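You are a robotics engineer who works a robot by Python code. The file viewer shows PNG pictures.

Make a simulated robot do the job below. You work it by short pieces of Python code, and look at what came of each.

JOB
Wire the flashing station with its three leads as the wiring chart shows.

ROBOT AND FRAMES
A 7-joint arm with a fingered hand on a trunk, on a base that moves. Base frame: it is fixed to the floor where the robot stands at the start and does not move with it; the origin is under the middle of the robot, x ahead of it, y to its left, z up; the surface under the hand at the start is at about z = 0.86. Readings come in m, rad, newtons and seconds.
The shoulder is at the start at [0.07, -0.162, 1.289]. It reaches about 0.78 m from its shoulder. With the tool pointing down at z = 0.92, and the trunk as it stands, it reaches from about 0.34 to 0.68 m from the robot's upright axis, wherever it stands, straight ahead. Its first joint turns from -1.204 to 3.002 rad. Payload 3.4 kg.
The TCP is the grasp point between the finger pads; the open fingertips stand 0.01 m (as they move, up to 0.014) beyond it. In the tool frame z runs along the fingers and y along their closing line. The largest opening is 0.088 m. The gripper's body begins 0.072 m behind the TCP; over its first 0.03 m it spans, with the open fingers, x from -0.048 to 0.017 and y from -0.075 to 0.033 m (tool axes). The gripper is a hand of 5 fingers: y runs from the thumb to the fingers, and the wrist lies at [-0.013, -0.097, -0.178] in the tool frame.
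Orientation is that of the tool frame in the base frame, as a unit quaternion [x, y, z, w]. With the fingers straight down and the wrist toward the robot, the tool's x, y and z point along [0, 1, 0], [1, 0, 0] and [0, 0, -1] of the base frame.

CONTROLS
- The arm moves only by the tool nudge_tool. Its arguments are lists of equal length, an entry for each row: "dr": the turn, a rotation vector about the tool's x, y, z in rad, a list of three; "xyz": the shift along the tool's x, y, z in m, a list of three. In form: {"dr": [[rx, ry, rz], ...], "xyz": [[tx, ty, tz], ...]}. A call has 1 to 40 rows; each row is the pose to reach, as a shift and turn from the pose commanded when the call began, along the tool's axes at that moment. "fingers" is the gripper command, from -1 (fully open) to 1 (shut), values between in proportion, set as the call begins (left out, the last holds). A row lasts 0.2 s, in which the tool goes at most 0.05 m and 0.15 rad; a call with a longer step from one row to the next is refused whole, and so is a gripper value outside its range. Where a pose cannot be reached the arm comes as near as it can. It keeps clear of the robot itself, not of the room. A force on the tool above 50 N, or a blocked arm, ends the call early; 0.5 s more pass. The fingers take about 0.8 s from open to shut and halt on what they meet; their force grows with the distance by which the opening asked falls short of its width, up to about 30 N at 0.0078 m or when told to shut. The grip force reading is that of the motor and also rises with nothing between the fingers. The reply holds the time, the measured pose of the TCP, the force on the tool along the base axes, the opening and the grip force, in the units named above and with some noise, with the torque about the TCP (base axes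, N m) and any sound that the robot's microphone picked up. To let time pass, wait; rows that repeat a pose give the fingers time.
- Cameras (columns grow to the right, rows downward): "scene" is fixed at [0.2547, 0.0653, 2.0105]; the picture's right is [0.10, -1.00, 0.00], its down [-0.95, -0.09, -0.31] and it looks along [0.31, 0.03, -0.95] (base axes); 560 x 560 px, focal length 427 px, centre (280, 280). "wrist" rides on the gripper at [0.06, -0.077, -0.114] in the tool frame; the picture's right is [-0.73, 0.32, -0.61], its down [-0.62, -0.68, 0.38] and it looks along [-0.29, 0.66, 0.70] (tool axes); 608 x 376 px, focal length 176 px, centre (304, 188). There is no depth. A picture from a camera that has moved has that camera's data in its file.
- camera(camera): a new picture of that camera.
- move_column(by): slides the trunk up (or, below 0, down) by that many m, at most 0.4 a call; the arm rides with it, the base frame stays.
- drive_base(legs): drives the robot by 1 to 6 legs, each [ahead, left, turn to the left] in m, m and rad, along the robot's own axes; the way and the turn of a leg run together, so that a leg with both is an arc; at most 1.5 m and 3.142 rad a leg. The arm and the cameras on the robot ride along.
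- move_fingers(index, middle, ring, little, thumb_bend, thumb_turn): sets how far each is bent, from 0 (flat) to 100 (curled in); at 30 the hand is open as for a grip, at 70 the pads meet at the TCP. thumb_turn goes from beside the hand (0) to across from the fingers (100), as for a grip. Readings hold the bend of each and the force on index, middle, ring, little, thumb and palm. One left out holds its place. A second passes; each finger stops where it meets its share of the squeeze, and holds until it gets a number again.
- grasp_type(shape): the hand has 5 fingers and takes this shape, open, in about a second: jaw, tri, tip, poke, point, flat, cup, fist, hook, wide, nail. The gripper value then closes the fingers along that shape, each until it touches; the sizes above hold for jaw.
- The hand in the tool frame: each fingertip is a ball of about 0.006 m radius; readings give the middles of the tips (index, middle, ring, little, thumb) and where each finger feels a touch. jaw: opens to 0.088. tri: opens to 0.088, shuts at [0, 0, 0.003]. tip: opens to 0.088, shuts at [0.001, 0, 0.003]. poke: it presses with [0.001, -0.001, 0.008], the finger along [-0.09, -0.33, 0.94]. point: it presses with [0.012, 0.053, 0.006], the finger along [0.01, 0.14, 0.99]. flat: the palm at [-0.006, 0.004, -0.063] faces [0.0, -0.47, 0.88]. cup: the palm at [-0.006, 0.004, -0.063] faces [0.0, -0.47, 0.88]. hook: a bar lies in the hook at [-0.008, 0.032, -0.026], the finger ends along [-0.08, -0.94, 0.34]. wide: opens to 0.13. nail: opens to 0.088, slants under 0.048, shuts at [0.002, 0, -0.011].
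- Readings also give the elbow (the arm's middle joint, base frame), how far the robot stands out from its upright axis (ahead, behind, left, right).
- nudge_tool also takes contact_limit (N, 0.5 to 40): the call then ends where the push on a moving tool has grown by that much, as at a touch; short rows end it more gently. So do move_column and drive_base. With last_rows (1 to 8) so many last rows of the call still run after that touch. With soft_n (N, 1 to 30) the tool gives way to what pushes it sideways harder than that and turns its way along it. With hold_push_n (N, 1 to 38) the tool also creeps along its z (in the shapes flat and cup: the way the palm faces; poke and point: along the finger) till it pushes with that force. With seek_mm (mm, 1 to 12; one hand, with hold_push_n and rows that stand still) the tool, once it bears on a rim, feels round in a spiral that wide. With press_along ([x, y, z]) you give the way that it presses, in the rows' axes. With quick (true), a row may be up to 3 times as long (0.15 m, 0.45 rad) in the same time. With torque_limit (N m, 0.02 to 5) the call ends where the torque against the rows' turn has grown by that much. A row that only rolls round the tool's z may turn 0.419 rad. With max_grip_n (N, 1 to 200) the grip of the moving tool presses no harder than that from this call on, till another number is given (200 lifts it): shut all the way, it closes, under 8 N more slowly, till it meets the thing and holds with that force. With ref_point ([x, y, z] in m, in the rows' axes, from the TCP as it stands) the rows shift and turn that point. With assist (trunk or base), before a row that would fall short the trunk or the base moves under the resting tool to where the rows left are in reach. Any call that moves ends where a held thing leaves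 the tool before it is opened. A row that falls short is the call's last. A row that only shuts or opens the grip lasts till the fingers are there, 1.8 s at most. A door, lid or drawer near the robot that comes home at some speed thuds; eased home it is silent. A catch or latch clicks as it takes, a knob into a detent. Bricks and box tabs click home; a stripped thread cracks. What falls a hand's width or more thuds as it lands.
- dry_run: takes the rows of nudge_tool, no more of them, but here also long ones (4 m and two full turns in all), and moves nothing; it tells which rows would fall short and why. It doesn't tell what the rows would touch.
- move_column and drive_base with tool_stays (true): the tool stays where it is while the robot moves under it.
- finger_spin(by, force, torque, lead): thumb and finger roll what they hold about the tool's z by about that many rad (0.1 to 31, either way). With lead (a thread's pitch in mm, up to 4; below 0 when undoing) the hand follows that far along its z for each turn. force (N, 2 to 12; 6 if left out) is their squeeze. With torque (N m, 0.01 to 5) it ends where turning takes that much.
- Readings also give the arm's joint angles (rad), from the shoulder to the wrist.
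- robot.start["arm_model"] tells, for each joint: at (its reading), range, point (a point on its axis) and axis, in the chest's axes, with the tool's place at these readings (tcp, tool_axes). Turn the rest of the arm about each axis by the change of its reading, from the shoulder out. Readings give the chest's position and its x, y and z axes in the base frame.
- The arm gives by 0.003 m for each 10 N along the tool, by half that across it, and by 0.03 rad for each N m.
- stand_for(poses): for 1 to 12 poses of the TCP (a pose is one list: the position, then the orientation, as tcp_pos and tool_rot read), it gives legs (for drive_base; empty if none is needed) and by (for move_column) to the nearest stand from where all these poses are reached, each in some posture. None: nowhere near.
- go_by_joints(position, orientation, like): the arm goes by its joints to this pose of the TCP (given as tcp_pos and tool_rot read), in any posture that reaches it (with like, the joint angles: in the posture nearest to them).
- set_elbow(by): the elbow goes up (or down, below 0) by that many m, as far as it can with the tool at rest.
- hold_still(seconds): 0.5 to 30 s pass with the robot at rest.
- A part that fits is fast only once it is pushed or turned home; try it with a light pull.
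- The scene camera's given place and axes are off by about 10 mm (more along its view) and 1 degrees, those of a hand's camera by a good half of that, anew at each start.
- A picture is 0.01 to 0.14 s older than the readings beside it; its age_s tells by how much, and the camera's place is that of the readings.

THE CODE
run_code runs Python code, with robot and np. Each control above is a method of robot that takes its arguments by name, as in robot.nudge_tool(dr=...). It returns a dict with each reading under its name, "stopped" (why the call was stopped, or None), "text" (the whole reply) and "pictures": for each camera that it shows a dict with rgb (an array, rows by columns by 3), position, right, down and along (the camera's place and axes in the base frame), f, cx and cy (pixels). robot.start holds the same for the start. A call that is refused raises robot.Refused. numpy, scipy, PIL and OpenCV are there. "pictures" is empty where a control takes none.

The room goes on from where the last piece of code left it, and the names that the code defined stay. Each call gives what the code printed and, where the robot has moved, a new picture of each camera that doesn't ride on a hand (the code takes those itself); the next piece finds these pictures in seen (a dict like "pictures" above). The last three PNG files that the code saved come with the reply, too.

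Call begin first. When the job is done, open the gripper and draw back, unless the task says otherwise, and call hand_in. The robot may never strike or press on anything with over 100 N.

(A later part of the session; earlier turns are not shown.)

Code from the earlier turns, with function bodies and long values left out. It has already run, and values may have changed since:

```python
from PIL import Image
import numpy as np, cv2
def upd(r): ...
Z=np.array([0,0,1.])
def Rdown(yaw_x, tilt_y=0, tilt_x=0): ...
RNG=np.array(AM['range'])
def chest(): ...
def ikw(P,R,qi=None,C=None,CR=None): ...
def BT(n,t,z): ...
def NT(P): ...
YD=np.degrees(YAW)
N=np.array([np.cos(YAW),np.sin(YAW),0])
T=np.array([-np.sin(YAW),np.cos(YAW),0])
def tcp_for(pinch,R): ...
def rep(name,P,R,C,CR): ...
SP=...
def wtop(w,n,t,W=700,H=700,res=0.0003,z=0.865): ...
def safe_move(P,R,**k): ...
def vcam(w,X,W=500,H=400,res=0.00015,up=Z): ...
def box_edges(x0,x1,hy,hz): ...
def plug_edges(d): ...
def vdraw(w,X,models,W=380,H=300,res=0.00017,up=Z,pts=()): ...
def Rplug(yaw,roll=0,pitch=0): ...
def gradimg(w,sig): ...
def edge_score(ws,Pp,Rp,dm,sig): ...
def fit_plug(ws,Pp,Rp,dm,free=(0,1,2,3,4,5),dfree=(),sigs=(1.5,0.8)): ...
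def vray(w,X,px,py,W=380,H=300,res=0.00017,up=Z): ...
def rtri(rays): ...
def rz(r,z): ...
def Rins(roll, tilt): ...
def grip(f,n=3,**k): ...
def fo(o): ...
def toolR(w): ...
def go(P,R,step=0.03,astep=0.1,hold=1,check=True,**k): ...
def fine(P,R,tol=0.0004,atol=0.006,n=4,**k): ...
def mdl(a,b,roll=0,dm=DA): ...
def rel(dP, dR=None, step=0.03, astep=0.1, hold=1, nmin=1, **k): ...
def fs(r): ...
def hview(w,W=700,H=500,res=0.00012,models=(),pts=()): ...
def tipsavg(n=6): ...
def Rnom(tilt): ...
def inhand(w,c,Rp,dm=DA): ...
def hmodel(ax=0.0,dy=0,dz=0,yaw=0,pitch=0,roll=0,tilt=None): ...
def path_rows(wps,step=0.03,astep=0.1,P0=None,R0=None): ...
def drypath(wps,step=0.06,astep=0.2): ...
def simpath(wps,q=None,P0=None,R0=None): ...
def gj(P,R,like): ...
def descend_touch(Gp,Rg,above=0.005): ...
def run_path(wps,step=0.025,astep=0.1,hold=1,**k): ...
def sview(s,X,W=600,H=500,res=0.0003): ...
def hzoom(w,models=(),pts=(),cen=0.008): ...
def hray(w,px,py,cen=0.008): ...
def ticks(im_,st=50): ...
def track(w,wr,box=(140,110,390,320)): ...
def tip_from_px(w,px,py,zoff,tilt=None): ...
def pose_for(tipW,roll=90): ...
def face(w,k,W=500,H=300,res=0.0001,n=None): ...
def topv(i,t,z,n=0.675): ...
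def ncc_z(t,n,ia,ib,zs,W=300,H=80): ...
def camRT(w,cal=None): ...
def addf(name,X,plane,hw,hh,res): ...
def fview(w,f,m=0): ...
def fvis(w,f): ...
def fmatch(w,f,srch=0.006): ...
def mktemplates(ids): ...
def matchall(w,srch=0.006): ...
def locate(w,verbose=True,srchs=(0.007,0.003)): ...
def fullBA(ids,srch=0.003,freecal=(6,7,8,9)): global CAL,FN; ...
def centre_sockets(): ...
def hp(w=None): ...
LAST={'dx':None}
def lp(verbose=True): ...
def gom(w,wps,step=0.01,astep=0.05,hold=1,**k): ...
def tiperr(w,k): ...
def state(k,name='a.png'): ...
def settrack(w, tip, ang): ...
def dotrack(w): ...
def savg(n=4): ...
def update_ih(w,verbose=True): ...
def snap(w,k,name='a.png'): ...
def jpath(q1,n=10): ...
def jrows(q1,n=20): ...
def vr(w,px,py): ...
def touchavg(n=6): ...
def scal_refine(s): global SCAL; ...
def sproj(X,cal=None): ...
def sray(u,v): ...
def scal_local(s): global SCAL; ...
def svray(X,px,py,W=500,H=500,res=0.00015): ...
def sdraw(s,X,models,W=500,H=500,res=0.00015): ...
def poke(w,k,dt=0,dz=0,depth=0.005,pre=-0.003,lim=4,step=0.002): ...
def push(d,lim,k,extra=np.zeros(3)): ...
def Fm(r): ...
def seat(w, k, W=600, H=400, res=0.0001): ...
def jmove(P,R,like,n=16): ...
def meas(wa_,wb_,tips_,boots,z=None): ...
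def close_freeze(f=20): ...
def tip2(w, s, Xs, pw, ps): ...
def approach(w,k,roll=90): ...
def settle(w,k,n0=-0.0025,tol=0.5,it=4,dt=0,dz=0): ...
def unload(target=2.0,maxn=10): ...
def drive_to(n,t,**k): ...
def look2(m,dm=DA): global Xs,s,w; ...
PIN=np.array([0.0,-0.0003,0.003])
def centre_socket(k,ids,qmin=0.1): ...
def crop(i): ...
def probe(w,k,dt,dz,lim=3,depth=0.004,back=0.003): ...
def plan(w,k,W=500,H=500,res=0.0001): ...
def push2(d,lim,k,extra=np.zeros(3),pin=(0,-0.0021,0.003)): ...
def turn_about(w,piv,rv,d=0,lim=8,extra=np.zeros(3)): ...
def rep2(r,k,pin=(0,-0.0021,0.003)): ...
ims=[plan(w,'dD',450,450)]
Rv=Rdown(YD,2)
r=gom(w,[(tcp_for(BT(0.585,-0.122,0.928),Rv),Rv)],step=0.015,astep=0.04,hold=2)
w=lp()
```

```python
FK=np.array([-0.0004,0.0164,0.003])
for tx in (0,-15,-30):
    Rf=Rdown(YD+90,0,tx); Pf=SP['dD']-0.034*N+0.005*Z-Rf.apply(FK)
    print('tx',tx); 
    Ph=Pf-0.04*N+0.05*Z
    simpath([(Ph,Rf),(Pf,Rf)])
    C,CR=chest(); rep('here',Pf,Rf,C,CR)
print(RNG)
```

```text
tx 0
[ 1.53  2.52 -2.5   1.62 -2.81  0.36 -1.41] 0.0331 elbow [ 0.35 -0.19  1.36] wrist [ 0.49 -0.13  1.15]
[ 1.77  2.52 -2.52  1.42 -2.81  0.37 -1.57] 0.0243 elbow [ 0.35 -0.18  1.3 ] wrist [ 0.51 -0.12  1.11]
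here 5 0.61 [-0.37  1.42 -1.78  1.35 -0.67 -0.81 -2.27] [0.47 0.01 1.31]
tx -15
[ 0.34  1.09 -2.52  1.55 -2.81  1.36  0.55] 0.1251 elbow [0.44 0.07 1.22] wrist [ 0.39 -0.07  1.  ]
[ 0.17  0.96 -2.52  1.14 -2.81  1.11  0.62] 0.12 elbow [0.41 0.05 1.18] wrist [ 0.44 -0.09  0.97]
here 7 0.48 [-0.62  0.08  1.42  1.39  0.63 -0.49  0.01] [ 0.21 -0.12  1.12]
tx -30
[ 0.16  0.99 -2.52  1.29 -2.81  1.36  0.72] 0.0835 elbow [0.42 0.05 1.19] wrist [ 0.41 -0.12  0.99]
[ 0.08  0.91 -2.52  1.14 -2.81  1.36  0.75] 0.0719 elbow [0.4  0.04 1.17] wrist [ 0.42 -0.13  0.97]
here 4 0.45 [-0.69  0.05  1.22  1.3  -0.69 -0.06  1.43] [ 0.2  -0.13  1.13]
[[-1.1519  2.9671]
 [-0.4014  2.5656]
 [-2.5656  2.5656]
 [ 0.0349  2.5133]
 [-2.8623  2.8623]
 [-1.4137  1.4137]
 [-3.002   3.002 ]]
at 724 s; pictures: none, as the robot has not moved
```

```python
C,CR=chest()
for tx in (0,-15):
    Rf=Rdown(YD+90,0,tx); Pf=SP['dD']-0.034*N+0.005*Z-Rf.apply(FK)
    for like in ([-0.37,1.42,-1.78,1.35,-0.67,-0.81,-2.27],[0.1,1.5,-1.9,1.3,-1.0,-0.6,-2.0]):
        q,e,pts=ikw(Pf,Rf,like); print(tx,q.round(2),round(e,4),NT(pts[3]).round(2),NT(pts[5]).round(2))
        Ph=Pf-0.10*N+0.14*Z
        q,e,pts=ikw(Ph,Rf,q); print('  high',q.round(2),round(e,4),NT(pts[3]).round(2),NT(pts[5]).round(2))
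P,R=hp(); Ph=BT(0.50,-0.10,1.05)
simpath([(Ph,R)])
```

```text
0 [-0.37  1.42 -1.78  1.35 -0.67 -0.81 -2.27] 0.0 [0.47 0.01 1.31] [ 0.51 -0.14  1.09]
  high [-0.49  1.76 -1.92  2.09 -0.75 -1.26 -2.37] 0.0 [0.48 0.05 1.41] [ 0.41 -0.14  1.23]
0 [-0.12  1.41 -2.09  1.35 -0.65 -0.84 -2.22] 0.0 [0.47 0.02 1.3 ] [ 0.51 -0.14  1.09]
  high [-0.16  1.8  -2.18  2.09 -0.76 -1.2  -2.44] 0.0 [0.47 0.03 1.42] [ 0.41 -0.14  1.23]
-15 [-0.36  1.33 -1.76  1.39 -0.37 -1.1  -2.52] 0.0 [0.46 0.   1.28] [ 0.46 -0.14  1.06]
  high [ 0.34  1.82 -2.52  2.14 -0.56 -1.36 -2.71] 0.0209 [ 0.47 -0.    1.42] [ 0.38 -0.12  1.21]
-15 [-0.12  1.31 -2.08  1.39 -0.32 -1.12 -2.45] 0.0 [0.46 0.01 1.27] [ 0.46 -0.14  1.06]
  high [ 0.34  1.82 -2.52  2.14 -0.56 -1.36 -2.71] 0.0209 [ 0.47 -0.    1.42] [ 0.38 -0.12  1.21]
[ 0.12  2.04 -1.79  2.03 -1.78  0.58  0.07] 0.0 elbow [0.46 0.02 1.49] wrist [ 0.48 -0.    1.23]
at 724 s; pictures: none, as the robot has not moved
```

```python
P,R=hp()
r=go(BT(0.53,-0.12,1.0),R,step=0.03); print(r['joint angles'])
Rf=Rdown(YD+90,0,0); Pf=SP['dD']-0.034*N+0.005*Z-Rf.apply(FK)
Ph=Pf-0.06*N+0.085*Z
q1,e,_=ikw(Ph,Rf,[-0.1,1.6,-2.0,1.7,-0.7,-1.0,-2.3]); print(q1.round(2),e); jpath(q1)
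```

```text
[0.236, 1.85, -1.944, 1.775, -1.7, 0.52, -0.023]
[-0.17  1.64 -2.08  1.82 -0.68 -1.07 -2.39] 0.00013402028827075687
lowest 0.951 max n 0.602 [[0.53, -0.12, 1.0], [0.49, -0.1, 0.98], [0.48, -0.08, 0.97], [0.49, -0.08, 0.97], [0.51, -0.09, 0.97], [0.54, -0.12, 1.0]]
at 725 s; pictures: scene
```

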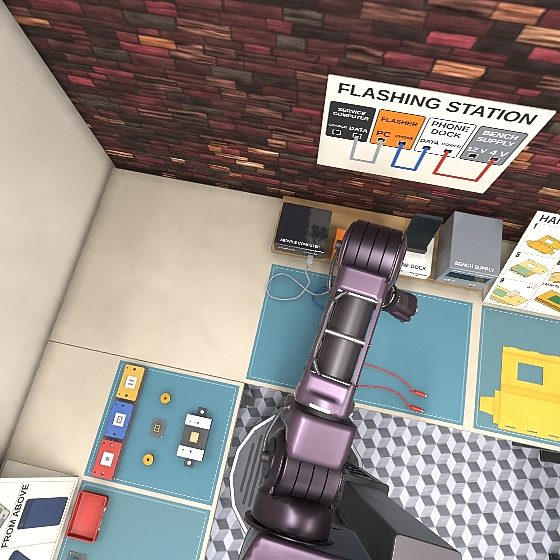

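```python
r=gj(Ph,Rf,q1)
LAST['dx']=None
w=lp(); P,R=hp(w); print(NT(P+R.apply(FK)-SP['dD'])*1000, NT(R.apply([0,1,0])), NT(R.apply([0,0,1]))); print(r['fingertips'], r['chest position'])
Image.fromarray(w['rgb']).resize((1216,752),Image.LANCZOS).save('a.png')
Image.fromarray(plan(w,'dD',700,700,0.0001)).save('b.png')
```

```text
plan [-0.17  1.64 -2.08  1.82 -0.68 -1.07 -2.39] 0.0001
{'stopped': None, 'tcp_pos': [0.5246, -0.1879, 0.9981], 'contact_force': [-0.4, 0.1, 0.1], 'joint angles': [-0.258, 1.649, -2.002, 1.84, -0.672, -1.084, -2.388]}
loc 500 dx mm [ 0.9 -0.5  1.4] rot deg [-0.06  0.14  0.39] n 14 med 0.06 {'l_cD': 0.0, 'l_fPC': 0.1, 'l_fPh': 0.1, 's_dD': 0.1, 'tf0': 0.1, 'tf1': 0.1, 'tf2': 0.1, 'tf3': 0.0, 'tc2': 0.0, 'tdd0': 0.1, 'tff0': 0.1, 'tff1': 0.0}
[-96.2976   0.2991  88.7957] [ 1.      0.0055 -0.0009] [-0.0008 -0.0008 -1.    ]
[[0.0064, 0.0166, 0.0039], [-0.0066, 0.0165, 0.0037], [-0.0206, -0.0057, -0.0464], [-0.0304, -0.0068, -0.0514], [0.0006, -0.0179, 0.003]] [0.0055, -0.0051, 1.3792]
at 728 s; pictures: scene, a.png, b.png
```

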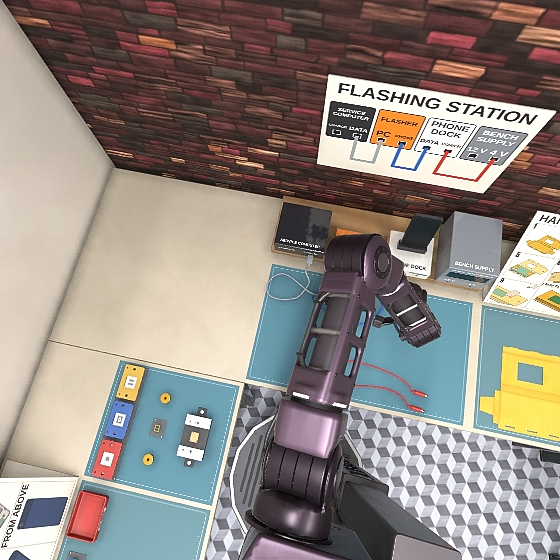

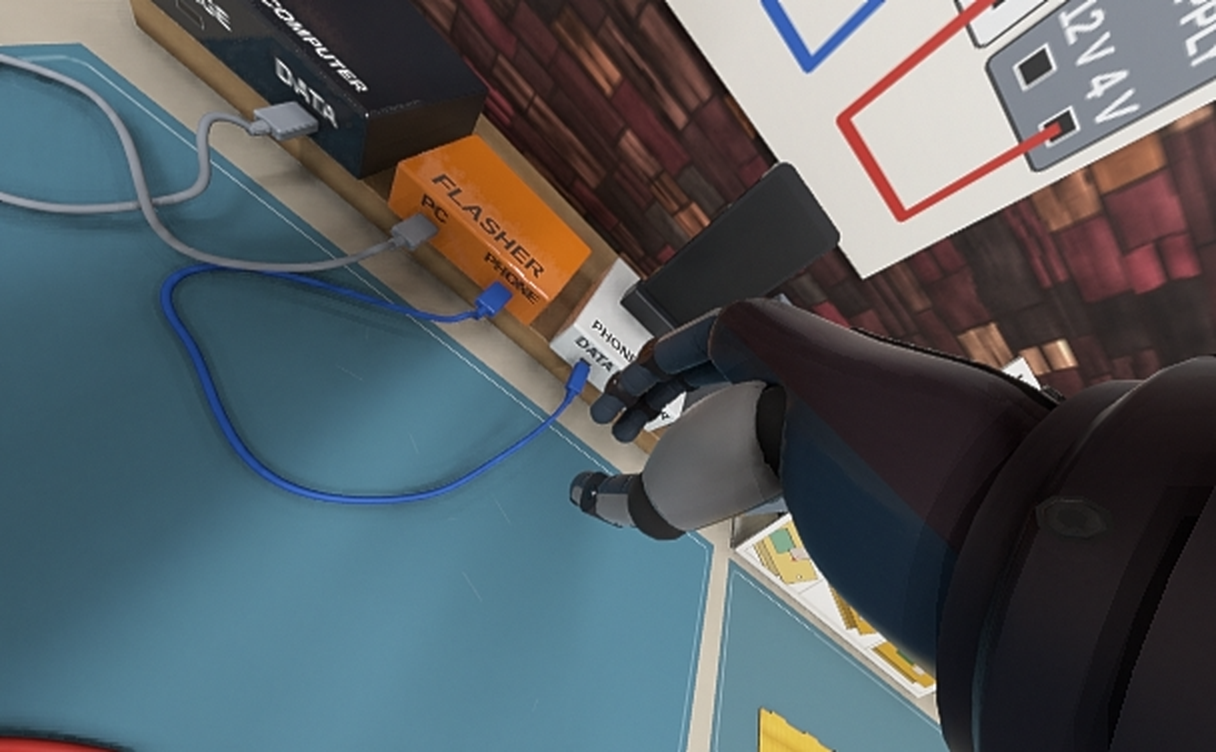

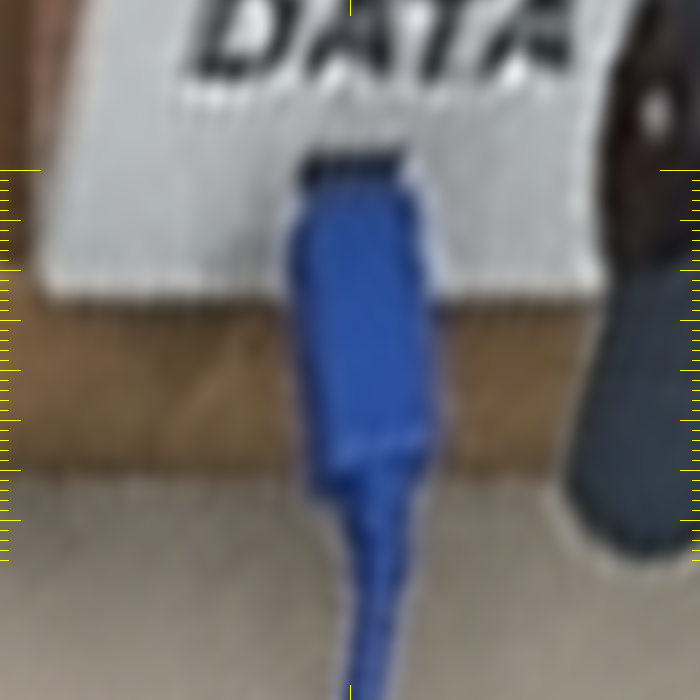

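```python
r=grip(fo(0.026),n=4,max_grip_n=200); print(r['fingertips'])
ft=np.array(r['fingertips']); FK=(ft[0]+ft[1])/2; print(FK)
def fpose(k,dn,dt,dz,R=None):
    R=Rf if R is None else R
    return SP[k]+dn*N+dt*T+dz*Z-R.apply(FK),R
def frep(r,k):
    w=lp(False); P,R=hp(w); ft=np.array(r['fingertips'])
    print('F',Fm(r).round(1),r['finger forces'],[l for l in r['text'].split('\n') if 'heard' in l],'idx',(NT(P+R.apply(ft[0])-SP[k])*1000).round(1),'mid',(NT(P+R.apply(ft[1])-SP[k])*1000).round(1),r.get('touch'))
    return w
w=lp(False)
print(robot.dry_run(**dict(zip(('dr','xyz'),path_rows([fpose('dD',-0.038,-0.002,0.03),fpose('dD',-0.028,-0.002,0.003)],0.02,0.05,*hp(w)))))['text'][:200])
r=gom(w,[fpose('dD',-0.038,-0.002,0.03)],step=0.02,hold=2); w=frep(r,'dD'); print(r['joint angles'])
r=gom(w,[fpose('dD',-0.038,-0.002,0.011)],step=0.004,hold=2,contact_limit=2); w=frep(r,'dD')
w=lp()
P,R=hp(w)
Image.fromarray(vcam(w,SP['dD']-0.025*N,700,600,0.0001)).save('a.png')
Image.fromarray(plan(w,'dD',700,700,0.0001)).save('b.png')
```

```text
[[0.0077, 0.019, 0.0036], [-0.007, 0.0187, 0.0045], [-0.0206, -0.0057, -0.0464], [-0.0304, -0.0068, -0.0514], [-0.0014, -0.0187, 0.0031]]
[0.0004 0.0188 0.004 ]
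every row is in reach
fingertips at the last pose, as now bent (base frame): [[0.611, -0.195, 0.91], [0.609, -0.209, 0.91], [0.582, -0.22, 0.96], [0.58, -0.23, 0.966], [0.572, -0.198, 0.911]]
F [ 0.4 -0.  -0.6] [0.1, 0.0, 0.0, 0.0, 0.0, 0.1] [] idx [-38.9   6.3  30.1] mid [-39.2  -8.4  29.2] None
[-0.244, 1.482, -1.967, 1.454, -0.677, -0.874, -2.251]
F [0.6 0.1 0.2] [0.0, 0.0, 0.1, 0.0, 0.1, 0.0] [] idx [-37.7   5.4  12.3] mid [-38.   -9.3  11.4] None
loc 504 dx mm [0.9 0.2 1. ] rot deg [-0.22 -0.08  0.17] n 10 med 0.08 {'l_fPC': 0.1, 'l_fPh': 0.1, 'tf0': 0.0, 'tf1': 0.0, 'tf2': 0.1, 'tf3': 0.1, 'mTR': 0.5, 'tff0': 0.1, 'tff1': 0.0, 'm2TL': 0.3}
at 732 s; pictures: scene, a.png, b.png
```

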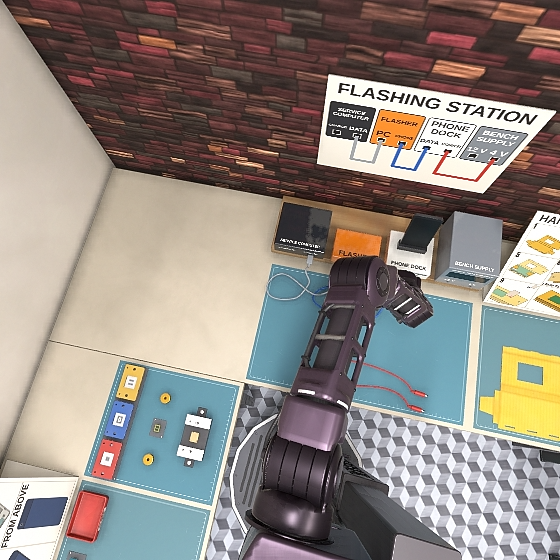

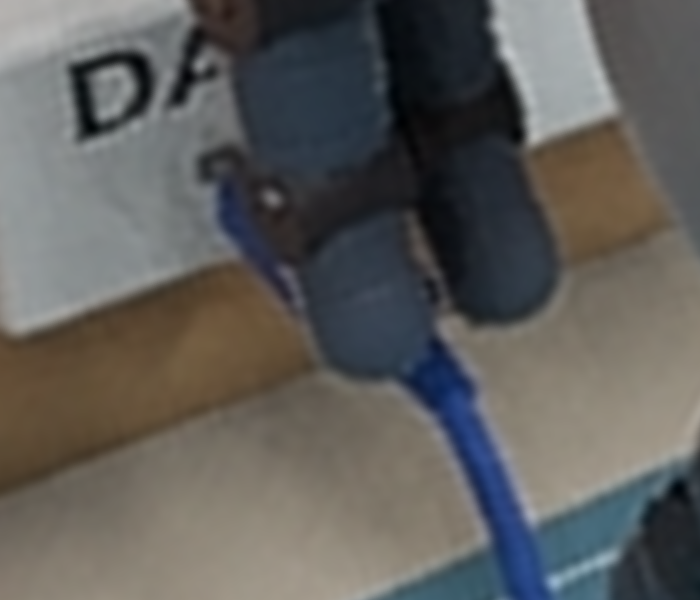

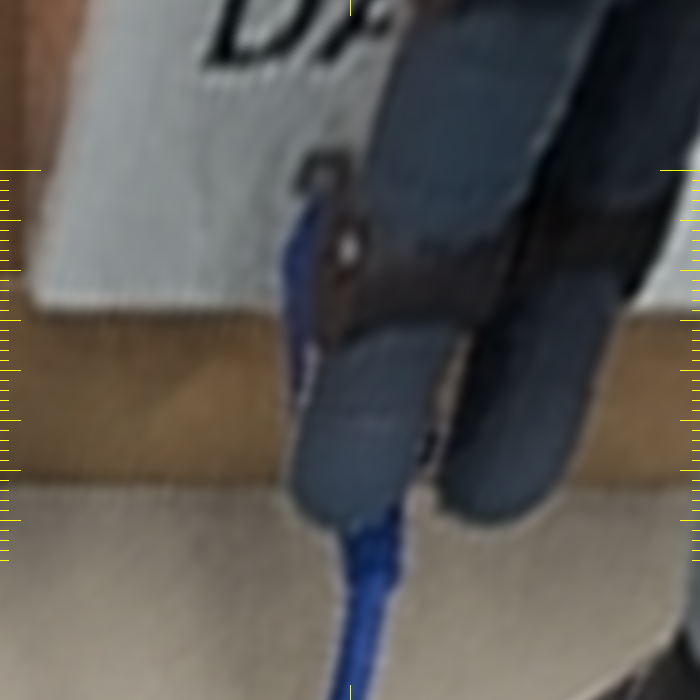

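```python
r=gom(w,[fpose('dD',-0.0365,-0.0018,0.0052)],step=0.001,hold=2,contact_limit=1.5); w=frep(r,'dD')
r=upd(robot.hold_still(seconds=0.6)); w=frep(r,'dD')
Image.fromarray(vcam(w,SP['dD']-0.025*N,700,600,0.0001)).save('a.png')
```

```text
F [-0.4 -0.1  0.3] [0.0, 0.1, 0.1, 0.0, 0.0, 0.1] [] idx [-36.4   4.8   6.1] mid [-36.7  -9.9   5.2] None
F [-0.   0.1 -0.2] [0.0, 0.0, 0.1, 0.0, 0.0, 0.0] [] idx [-36.3   4.9   6.2] mid [-36.6  -9.8   5.3] None
at 735 s; pictures: scene, a.png
```

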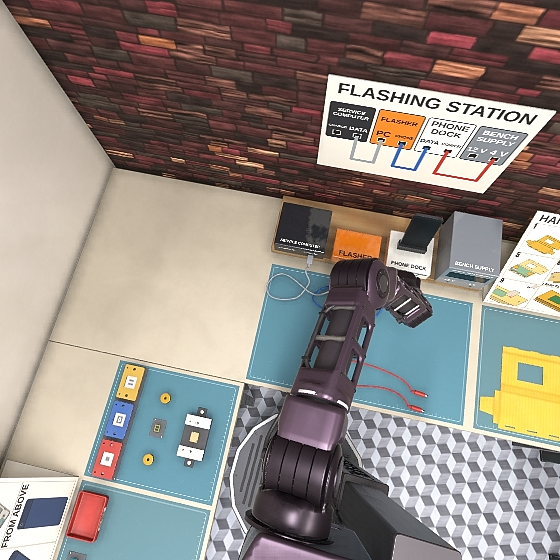

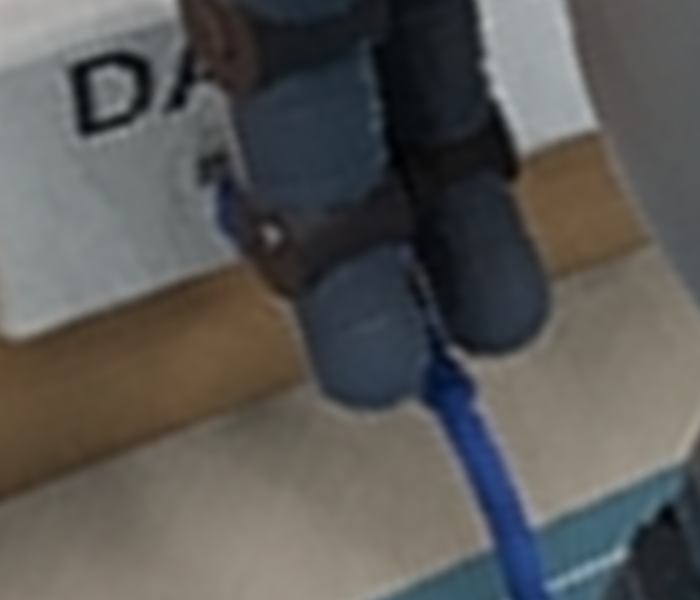

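```python
r=upd(robot.move_fingers(little=100)); w=frep(r,'dD')
r=gom(w,[fpose('dD',-0.0355,-0.0012,0.0044)],step=0.001,hold=2,contact_limit=1.5); w=frep(r,'dD')
r=rel(0.004*N+0.0006*T,step=0.001,hold=2,contact_limit=4); w=frep(r,'dD')
Image.fromarray(vcam(w,SP['dD']-0.025*N,700,600,0.0001)).save('a.png')
```

```text
F [-0.3  0.   0.1] [0.1, 0.0, 0.0, 0.0, 0.1, 0.0] [] idx [-36.3   4.9   6.2] mid [-36.6  -9.8   5.3] None
F [-0.8  0.1  0.2] [0.1, 0.5, 0.0, 0.0, 0.0, 0.0] [] idx [-35.    5.6   4.5] mid [-35.1  -8.7   5.8] [None, [-0.0028, 0.0181, 0.0097], None, None, None]
F [-3.3 -0.4 -0.1] [2.1, 2.1, 0.0, 0.0, 0.0, 0.0] [] idx [-33.8   6.    5.5] mid [-34.3  -7.8   5.5] [[0.0036, 0.0212, 0.0075], [-0.0054, 0.0207, 0.0065], None, None, None]
at 739 s; pictures: scene, a.png
```

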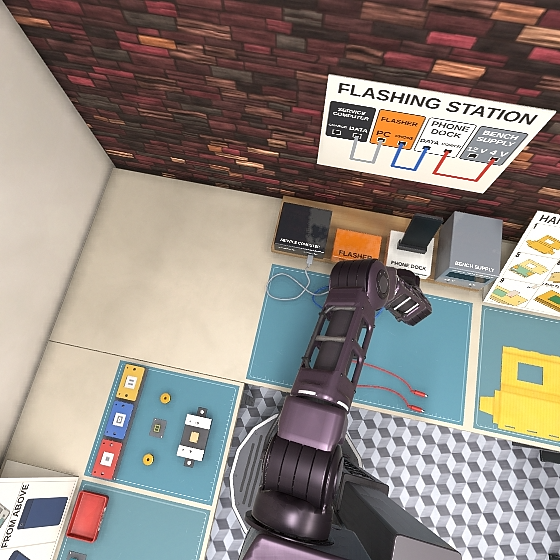

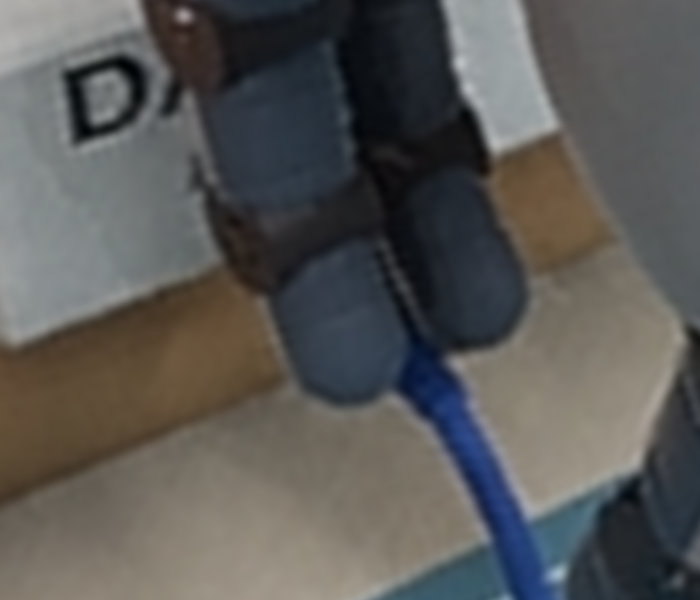

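```python
for i in range(3):
    r=rel(0.003*N+0.0003*T,step=0.001,hold=2,contact_limit=8); w=frep(r,'dD'); print('   ',np.round(np.array(r['fingertips'])[:2]*1000,1).tolist())
    f=Fm(r)
    if f[0]<-13 or abs(f[1])>3 or abs(f[2])>4: break
Image.fromarray(vcam(w,SP['dD']-0.025*N,700,600,0.0001)).save('a.png')
```

```text
F [-0.4  0.2  0.6] [0.1, 0.3, 0.0, 0.0, 0.0, 0.0] [] idx [-28.7   6.4   4.3] mid [-29.4  -7.4   5.2] [None, [-0.007, 0.0179, 0.0091], None, None, None]
    [[7.4, 18.7, 4.0], [-6.4, 18.0, 3.1]]
F [-0.5  0.1  0.6] [0.1, 0.6, 0.0, 0.0, 0.1, 0.1] [] idx [-25.3   6.5   4.3] mid [-26.   -7.3   5.2] [None, [-0.0092, 0.0171, 0.0102], None, None, None]
    [[7.4, 18.7, 4.0], [-6.4, 18.0, 3.1]]
F [-1.9 -0.5  1.7] [0.0, 2.7, 0.0, 0.0, 0.0, 0.0] [] idx [-23.    7.3   4.8] mid [-23.7  -6.5   5.7] [None, [-0.0069, 0.0425, -0.0146], None, None, None]
    [[7.4, 18.7, 4.0], [-6.4, 18.0, 3.1]]
at 743 s; pictures: scene, a.png
```

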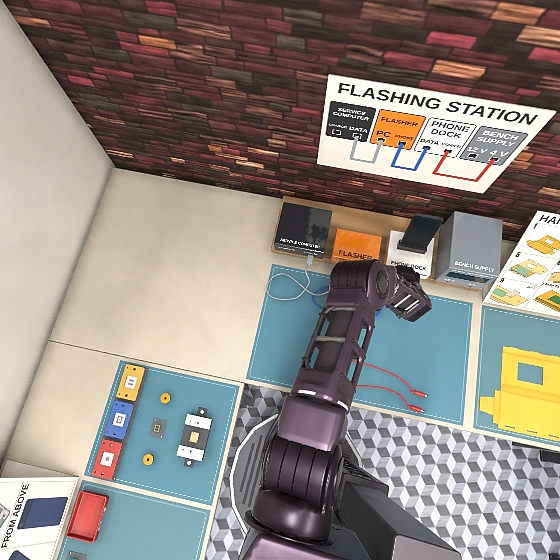

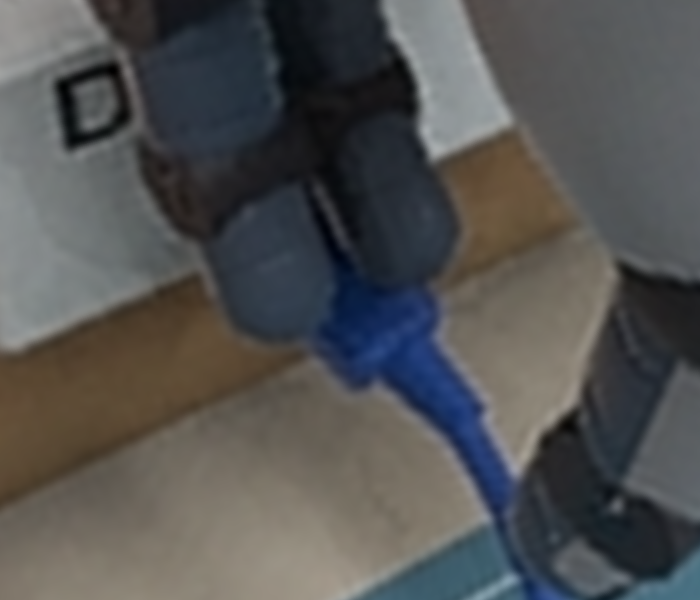

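```python
r=rel(-0.002*N+0.004*Z,step=0.002,hold=1)
r=rel(-0.004*N+0.012*Z,step=0.004,hold=1); w=frep(r,'dD')
r=gom(w,[fpose('dD',-0.045,-0.025,0.025)],step=0.01,hold=2,contact_limit=3); w=frep(r,'dD')
w=lp(); wa=w
Image.fromarray(vcam(w,SP['dD']-0.02*N,700,600,0.0001)).save('a.png')
Image.fromarray(plan(w,'dD',700,700,0.0001)).save('b.png')
```

```text
F [-1.  -0.9  0. ] [0.1, 0.0, 0.0, 0.0, 0.0, 0.1] [] idx [-28.3   7.7  20.2] mid [-28.1  -6.7  21.5] None
F [-0.3 -0.1 -0. ] [0.1, 0.0, 0.1, 0.0, 0.0, 0.0] [] idx [-45.7 -17.1  24.7] mid [-45.7 -31.5  25.9] None
loc 521 dx mm [0.1 2.9 2. ] rot deg [-0.23  0.09  0.23] n 13 med 0.11 {'l_fPC': 0.0, 'l_fPh': 0.1, 's_dD': 0.2, 'tf0': 0.1, 'tf1': 0.1, 'tf2': 0.1, 'tf3': 0.1, 'td0': 0.1, 'tdd0': 0.1, 'tdd1': 0.2, 'tff0': 0.1, 'tff1': 0.1, 'm2TL': 0.1}
at 747 s; pictures: scene, a.png, b.png
```

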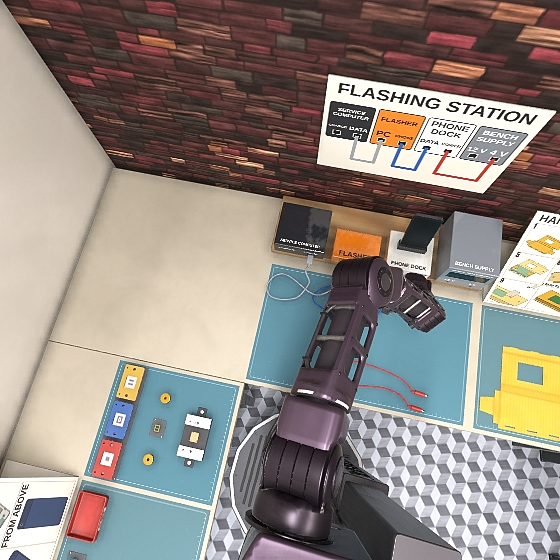

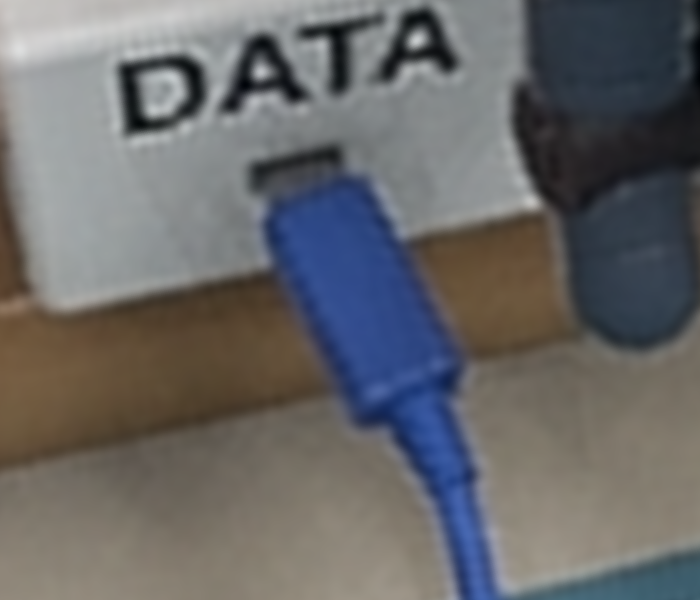

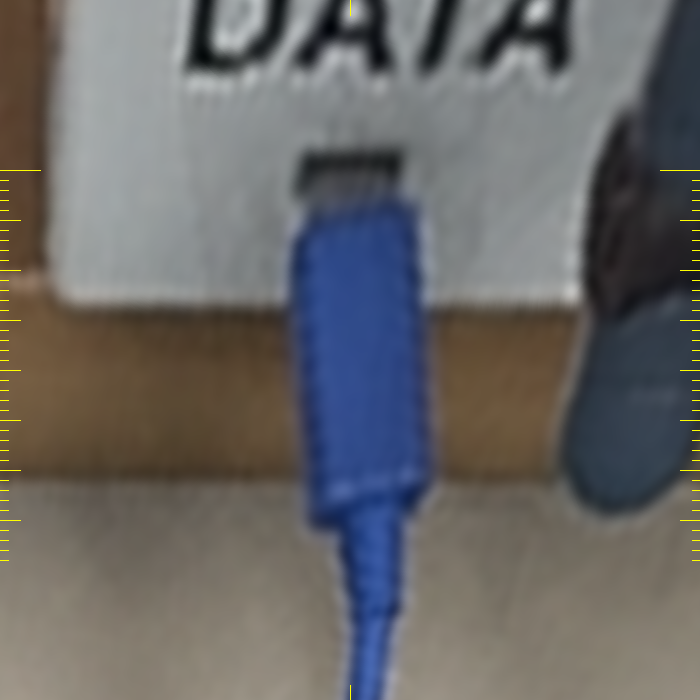

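```python
r=gom(w,[(Ph,Rf)],step=0.03,hold=1)
def tp(r): print(r['bend'],np.round(np.array(r['fingertips'])[[0,1,4]]*1000,1).tolist(),r['opening'])
r=upd(robot.grasp_type(shape='jaw')); tp(r)
r=upd(robot.move_fingers(ring=100,little=100)); tp(r); print(r['fingertips'])
r=upd(robot.move_fingers(index=60,middle=60,thumb_bend=60)); tp(r)
r=upd(robot.move_fingers(thumb_turn=92)); tp(r)
r=upd(robot.move_fingers(thumb_turn=84)); tp(r)
r=upd(robot.move_fingers(thumb_turn=100)); tp(r)
r=upd(robot.move_fingers(index=65,middle=65,thumb_bend=65)); tp(r)
print(r['text'])
```

```text
[30.0, 30.0, 35.0, 42.0, 37.0, 98.0] [[4.6, 49.7, 2.5], [-8.2, 49.6, 4.2], [0.1, -48.4, 1.3]] 0.0809
[30.0, 30.0, 79.0, 76.0, 35.0, 97.0] [[4.6, 49.7, 2.5], [-9.1, 49.2, 2.7], [0.4, -50.5, 0.5]] 0.0848
[[0.0046, 0.0497, 0.0025], [-0.0091, 0.0492, 0.0027], [-0.0211, -0.0092, -0.0131], [-0.0298, -0.006, -0.0141], [0.0004, -0.0505, 0.0005]]
[44.0, 60.0, 95.0, 86.0, 57.0, 98.0] [[5.9, 29.3, 6.5], [-8.8, 17.0, 3.7], [5.3, -17.9, 2.1]] 0.0324
[44.0, 60.0, 100.0, 96.0, 57.0, 95.0] [[5.0, 30.1, 6.5], [-8.8, 17.0, 3.7], [8.1, -18.1, 3.3]] 0.0344
[43.0, 60.0, 100.0, 100.0, 62.0, 88.0] [[5.0, 30.1, 6.5], [-8.8, 17.0, 3.7], [17.5, -18.8, 2.8]] 0.0356
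[43.0, 60.0, 100.0, 100.0, 58.0, 100.0] [[5.0, 30.1, 6.5], [-8.8, 17.0, 3.7], [1.3, -17.9, 2.7]] 0.0337
[64.0, 65.0, 100.0, 100.0, 65.0, 100.0] [[5.1, 12.4, 3.6], [-9.2, 11.4, 3.8], [-0.3, -11.8, 3.3]] 0.0097
time_s: 756.4
tcp_pos: [0.5262, -0.1907, 0.999]
tool_rot: [0.75, 0.662, 0.001, -0.001]
contact_force: [-0.6, 0.7, -0.3]
mean force: [-0.16, -0.04, -0.12]
ft_torque: [0.0, 0.0, -0.02]
opening: 0.0097
grip_force: 0.2
shape: fingers
bend: [64.0, 65.0, 100.0, 100.0, 65.0, 100.0]
finger forces: [0.1, 0.1, 0.0, 0.0, 0.0, 0.0]
fingertips: [[0.0051, 0.0124, 0.0036], [-0.0092, 0.0114, 0.0038], [-0.0213, -0.008, -0.0529], [-0.0297, -0.0077, -0.0559], [-0.0003, -0.0118, 0.0033]]
joint angles: [-0.302, 1.644, -1.969, 1.827, -0.679, -1.087, -2.368]
elbow: [0.4755, -0.0295, 1.3795]
trunk travel left (down, up): [-0.867, 0.073]
robot x, y, heading: [0.0034, -0.0025, 1.392]
stands out: [0.261, 0.261, 0.261, 0.595]
chest position: [0.004, -0.0036, 1.3776]
chest axes: [[0.1768, 0.9842, 0.0009], [-0.9842, 0.1768, 0.0026], [0.0024, -0.0014, 1.0]]
at 756 s; pictures: scene
```

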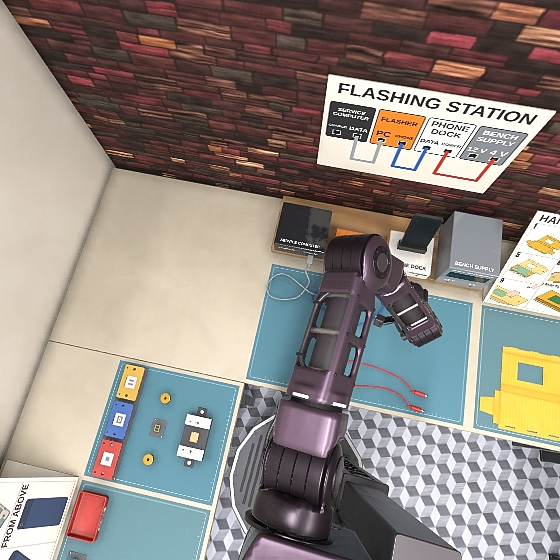

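```python
r=upd(robot.move_fingers(index=57,middle=57,thumb_bend=56)); tp(r)
Rv=Rdown(YD,2); Pv=BT(0.53,-0.12,1.0)
q1,e,_=ikw(Pv,Rv,[0.236,1.85,-1.944,1.775,-1.7,0.52,-0.023]); jpath(q1)
r=gj(Pv,Rv,q1)
LAST['dx']=None; w=lp(False)
r=gom(w,[(tcp_for(BT(0.585,-0.122,0.935),Rv),Rv)],step=0.02,astep=0.04,hold=2)
w=lp(); wb=w
Xc=SP['dD']-0.02*N
Image.fromarray(np.hstack([ticks(vcam(wa,Xc,500,350,0.00015)),ticks(vcam(wb,Xc,500,350,0.00015))])).resize((2000,700),Image.LANCZOS).save('a.png')
Image.fromarray(plan(w,'dD',700,700,0.0001)).save('b.png')
```

```text
[56.0, 56.0, 100.0, 100.0, 57.0, 100.0] [[5.3, 21.3, 3.1], [-9.0, 21.4, 4.0], [-0.6, -22.4, 2.7]] 0.0284
lowest 0.95 max n 0.601 [[0.54, -0.13, 1.0], [0.51, -0.09, 0.97], [0.49, -0.08, 0.96], [0.48, -0.08, 0.96], [0.49, -0.1, 0.98], [0.53, -0.12, 1.0]]
plan [ 0.24  1.85 -1.94  1.77 -1.7   0.51 -0.03] 0.0
{'stopped': None, 'tcp_pos': [0.5109, -0.1821, 1.0017], 'contact_force': [0.7, -0.1, 0.2], 'joint angles': [0.192, 1.845, -1.918, 1.787, -1.724, 0.497, 0.012]}
loc 523 dx mm [-0.1  1.1  0.3] rot deg [0.11 0.01 0.23] n 13 med 0.07 {'tf3': 0.1, 'td0': 0.1, 'td1': 0.0, 'td2': 0.1, 'mTR': 0.1, 'tdd0': 0.1, 'tdd1': 0.1, 'tdd2': 0.0, 'tdd3': 0.0, 'tdd4': 0.0, 'tdd5': 0.1, 'tff1': 0.1, 'm2TL': 0.1}
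at 762 s; pictures: scene, a.png, b.png
```

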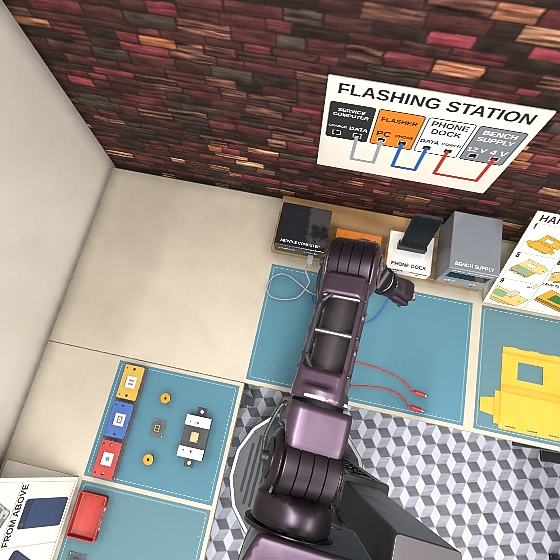

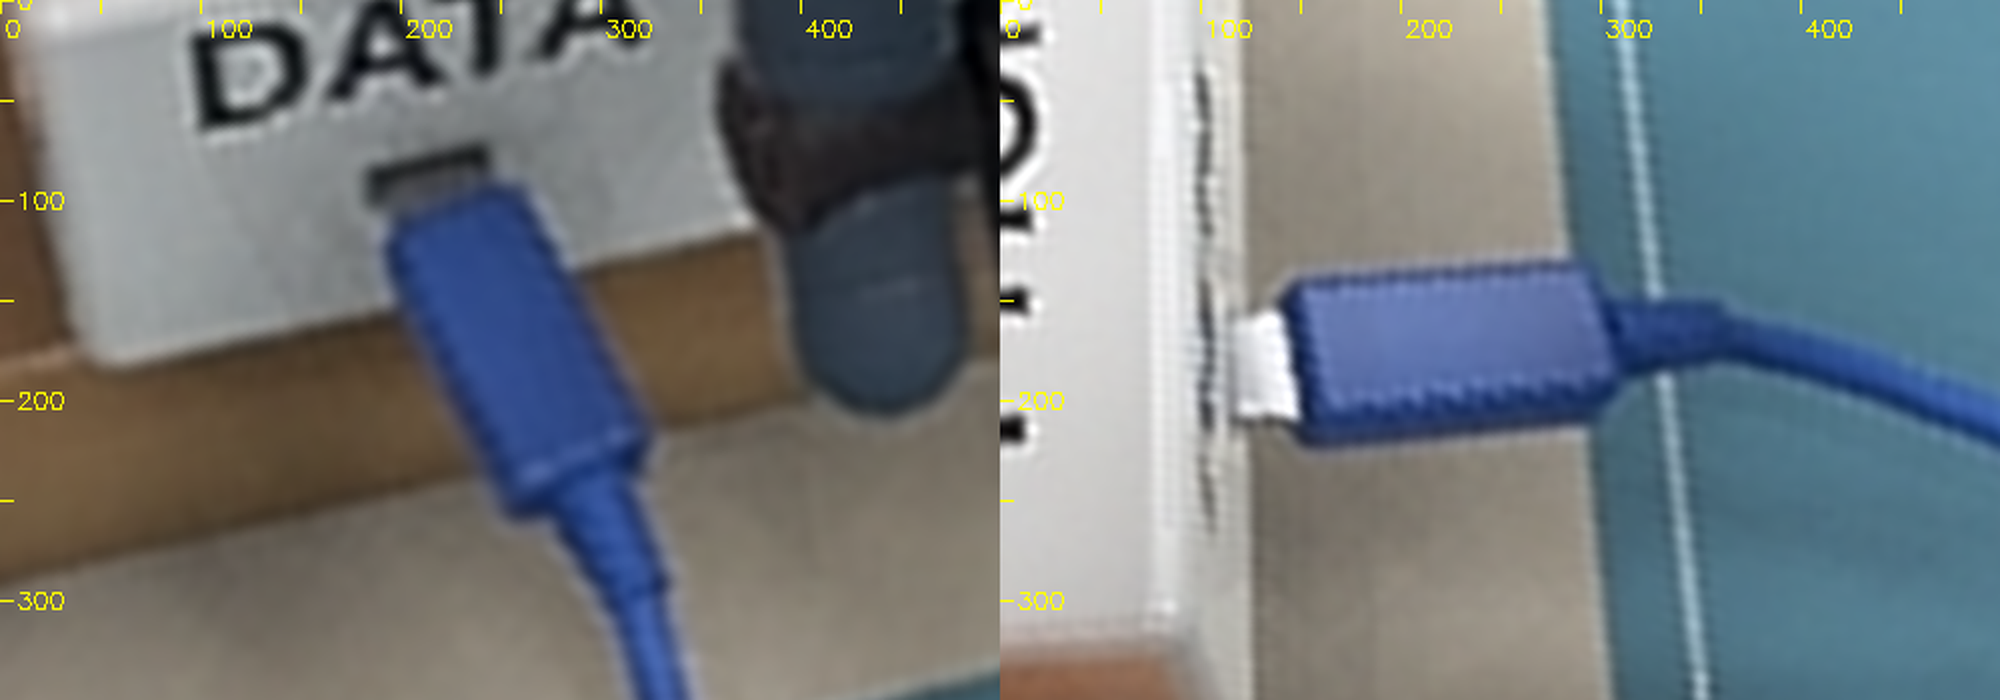

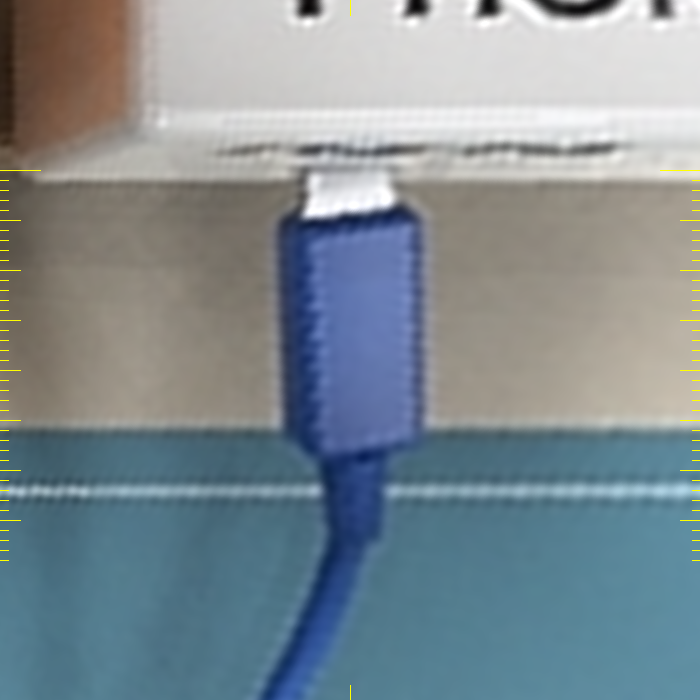

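```python
def tri2(pa,pb):
    X,e=rtri([vr(wa,*pa),vr(wb,*pb)]); print((NT(X-SP['dD'])*1000).round(1),(e*1000).round(2)); return X
be=tri2((319,294),(362,162))   # boot end centre
rl=tri2((256,238),(302,189))   # rear top left
rr=tri2((318,218),(289,134))   # rear top right
fl=tri2((200,117),(156,200))
fr=tri2((259,97),(148,143))
```

```text
[-38.3  -5.1  -8.2] [0.03 0.03]
[-28.1   1.1  -4.7] [0.4 0.4]
[-27.   -8.9  -4.9] [0.3 0.3]
[-6.   3.6 -0. ] [0.34 0.34]
[-5.  -6.1  0.5] [0.07 0.07]
at 762 s; pictures: none, as the robot has not moved
```

```python
Rg=Rdown(YD+7,20); Gp=SP['dD']+BT(-0.0172,-0.0023,-0.0043)
simpath([(tcp_for(Gp+0.025*Z-0.005*N,Rg),Rg),(tcp_for(Gp,Rg),Rg)])
r=gom(w,[(tcp_for(Gp+0.022*Z-0.005*N,Rg),Rg)],step=0.01,astep=0.04,hold=2,contact_limit=3)
w=lp(); P,R=hp(w); print(NT(P+R.apply(PIN)-Gp)*1000, NT(R.apply([1,0,0])), NT(R.apply([0,0,1])))
r=gom(w,[(tcp_for(Gp+0.010*Z-0.001*N,Rg),Rg),(tcp_for(Gp,Rg),Rg)],step=0.004,astep=0.04,hold=2,contact_limit=2)
w=lp(); P,R=hp(w); print(NT(P+R.apply(PIN)-Gp)*1000, NT(R.apply([1,0,0])), NT(R.apply([0,0,1]))); fs(r); tp(r)
Image.fromarray(ticks(hzoom(w,pts=[SP['dD'],Gp,be]))).save('a.png')
Image.fromarray(plan(w,'dD',700,700,0.0001)).save('b.png')
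```

```text
[ 0.17  1.5  -2.04  1.32 -2.12  0.38  0.55] 0.0001 elbow [0.47 0.04 1.33] wrist [ 0.55 -0.04  1.09]
[ 0.15  1.4  -2.06  1.18 -1.99  0.34  0.47] 0.0001 elbow [0.47 0.04 1.3 ] wrist [ 0.55 -0.04  1.07]
loc 525 dx mm [-1.2  0.6  1.4] rot deg [-0.    0.04  0.33] n 9 med 0.04 {'tf3': 0.1, 'td1': 0.0, 'td2': 0.0, 'tdd2': 0.0, 'tdd3': 0.0, 'tdd4': 0.0, 'tdd5': 0.0, 'tff0': 0.1, 'tff1': 0.1}
[-5.379  -0.0064 21.2086] [0.934  0.1174 0.3374] [ 0.3346  0.0433 -0.9414]
loc 526 dx mm [ 0.   0.5 -0.3] rot deg [0.04 0.01 0.34] n 9 med 0.05 {'tf3': 0.1, 'td1': 0.0, 'td2': 0.1, 'tdd1': 0.1, 'tdd2': 0.1, 'tdd3': 0.0, 'tdd4': 0.0, 'tdd5': 0.1, 'tff1': 0.1}
[ 0.0263 -0.5539  0.5223] [0.9309 0.111  0.3479] [ 0.3463  0.0341 -0.9375]
{'opening': 0.0285, 'grip_force': 0.1, 'finger forces': [0.0, 0.0, 0.1, 0.0, 0.1, 0.0], 'contact_force': [-0.4, 0.4, -0.3], 'mean force': [-0.35, -0.3, 0.04]} [0.0053, 0.0213, 0.0031] [-0.0006, -0.0224, 0.0027] []
[56.0, 56.0, 100.0, 100.0, 57.0, 100.0] [[5.3, 21.3, 3.1], [-9.0, 21.4, 4.0], [-0.6, -22.4, 2.7]] 0.0285
at 767 s; pictures: scene, a.png, b.png
```

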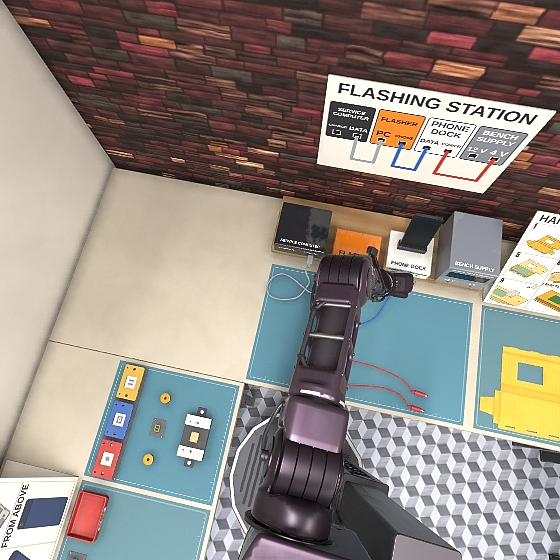

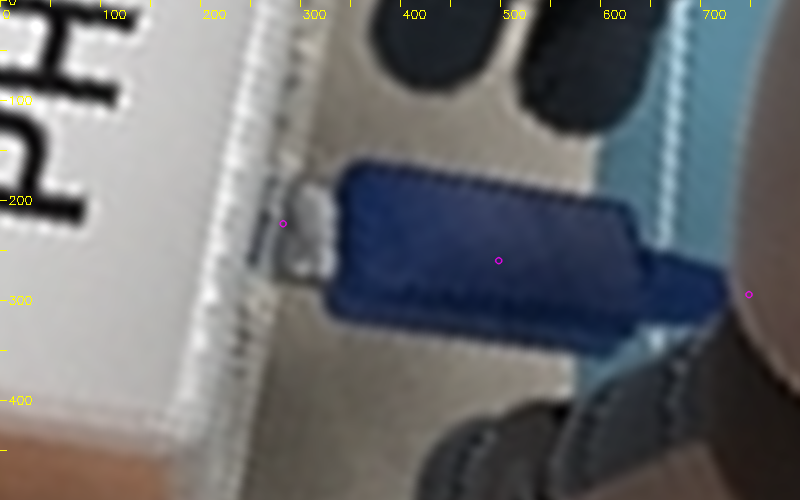

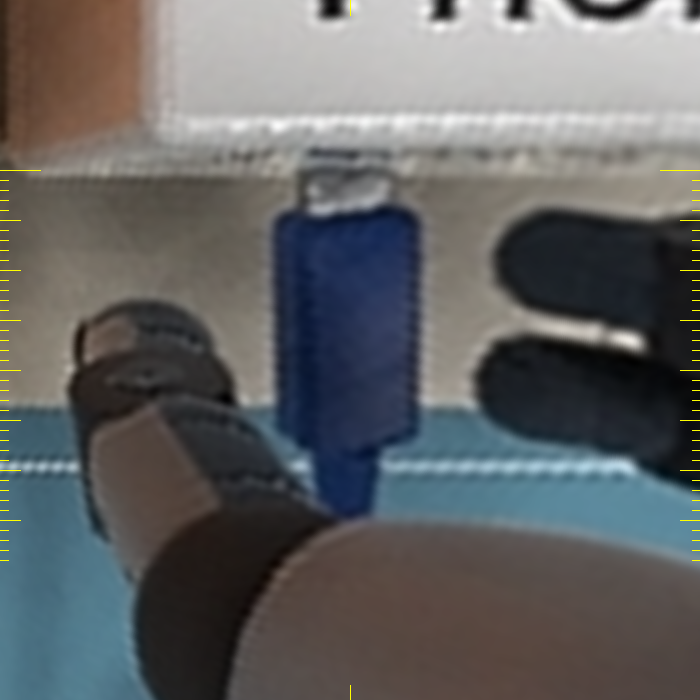

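```python
Gp=SP['dD']+BT(-0.0192,-0.0022,-0.0048)
r=gom(w,[(tcp_for(Gp,Rg),Rg)],step=0.002,hold=2,contact_limit=2,max_grip_n=20)
w=lp(False); P,R=hp(w); print(NT(P+R.apply(PIN)-Gp)*1000); tp(r); print(r['shape'])
def mf(**k):
    r=upd(robot.move_fingers(**k)); tp(r); print('    F',Fm(r).round(1),r['finger forces'],'tq',NT(r['ft_torque']).round(2),r.get('touch')); return r
r=mf(index=62,middle=62,thumb_bend=62)
r=mf(index=65,middle=65,thumb_bend=65)
w=lp(False)
Image.fromarray(ticks(hzoom(w,pts=[SP['dD'],Gp,be]))).save('a.png')
Image.fromarray(plan(w,'dD',700,700,0.0001)).save('b.png')
```

```text
[ 0.5217 -0.3362 -0.1757]
[56.0, 56.0, 100.0, 100.0, 57.0, 100.0] [[5.3, 21.3, 3.1], [-9.0, 21.4, 4.0], [-0.6, -22.4, 2.7]] 0.0285
fingers
[62.0, 61.0, 100.0, 100.0, 62.0, 100.0] [[5.7, 13.6, 4.4], [-8.7, 14.9, 3.8], [-0.5, -15.7, 2.8]] 0.0154
    F [0.2 0.1 0.1] [0.0, 0.0, 0.0, 0.0, 0.0, 0.0] tq [0.01 0.04 0.  ] None
[64.0, 65.0, 100.0, 100.0, 65.0, 100.0] [[5.0, 11.9, 3.4], [-9.1, 11.8, 2.4], [-0.6, -12.2, 2.5]] 0.0091
    F [-0.2  0.1 -0.1] [0.3, 0.5, 0.1, 0.0, 1.1, 0.1] tq [ 0.   -0.01  0.02] [None, [-0.0096, 0.0069, 0.0034], None, None, [0.0004, -0.0057, 0.0026]]
at 770 s; pictures: scene, a.png, b.png
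```

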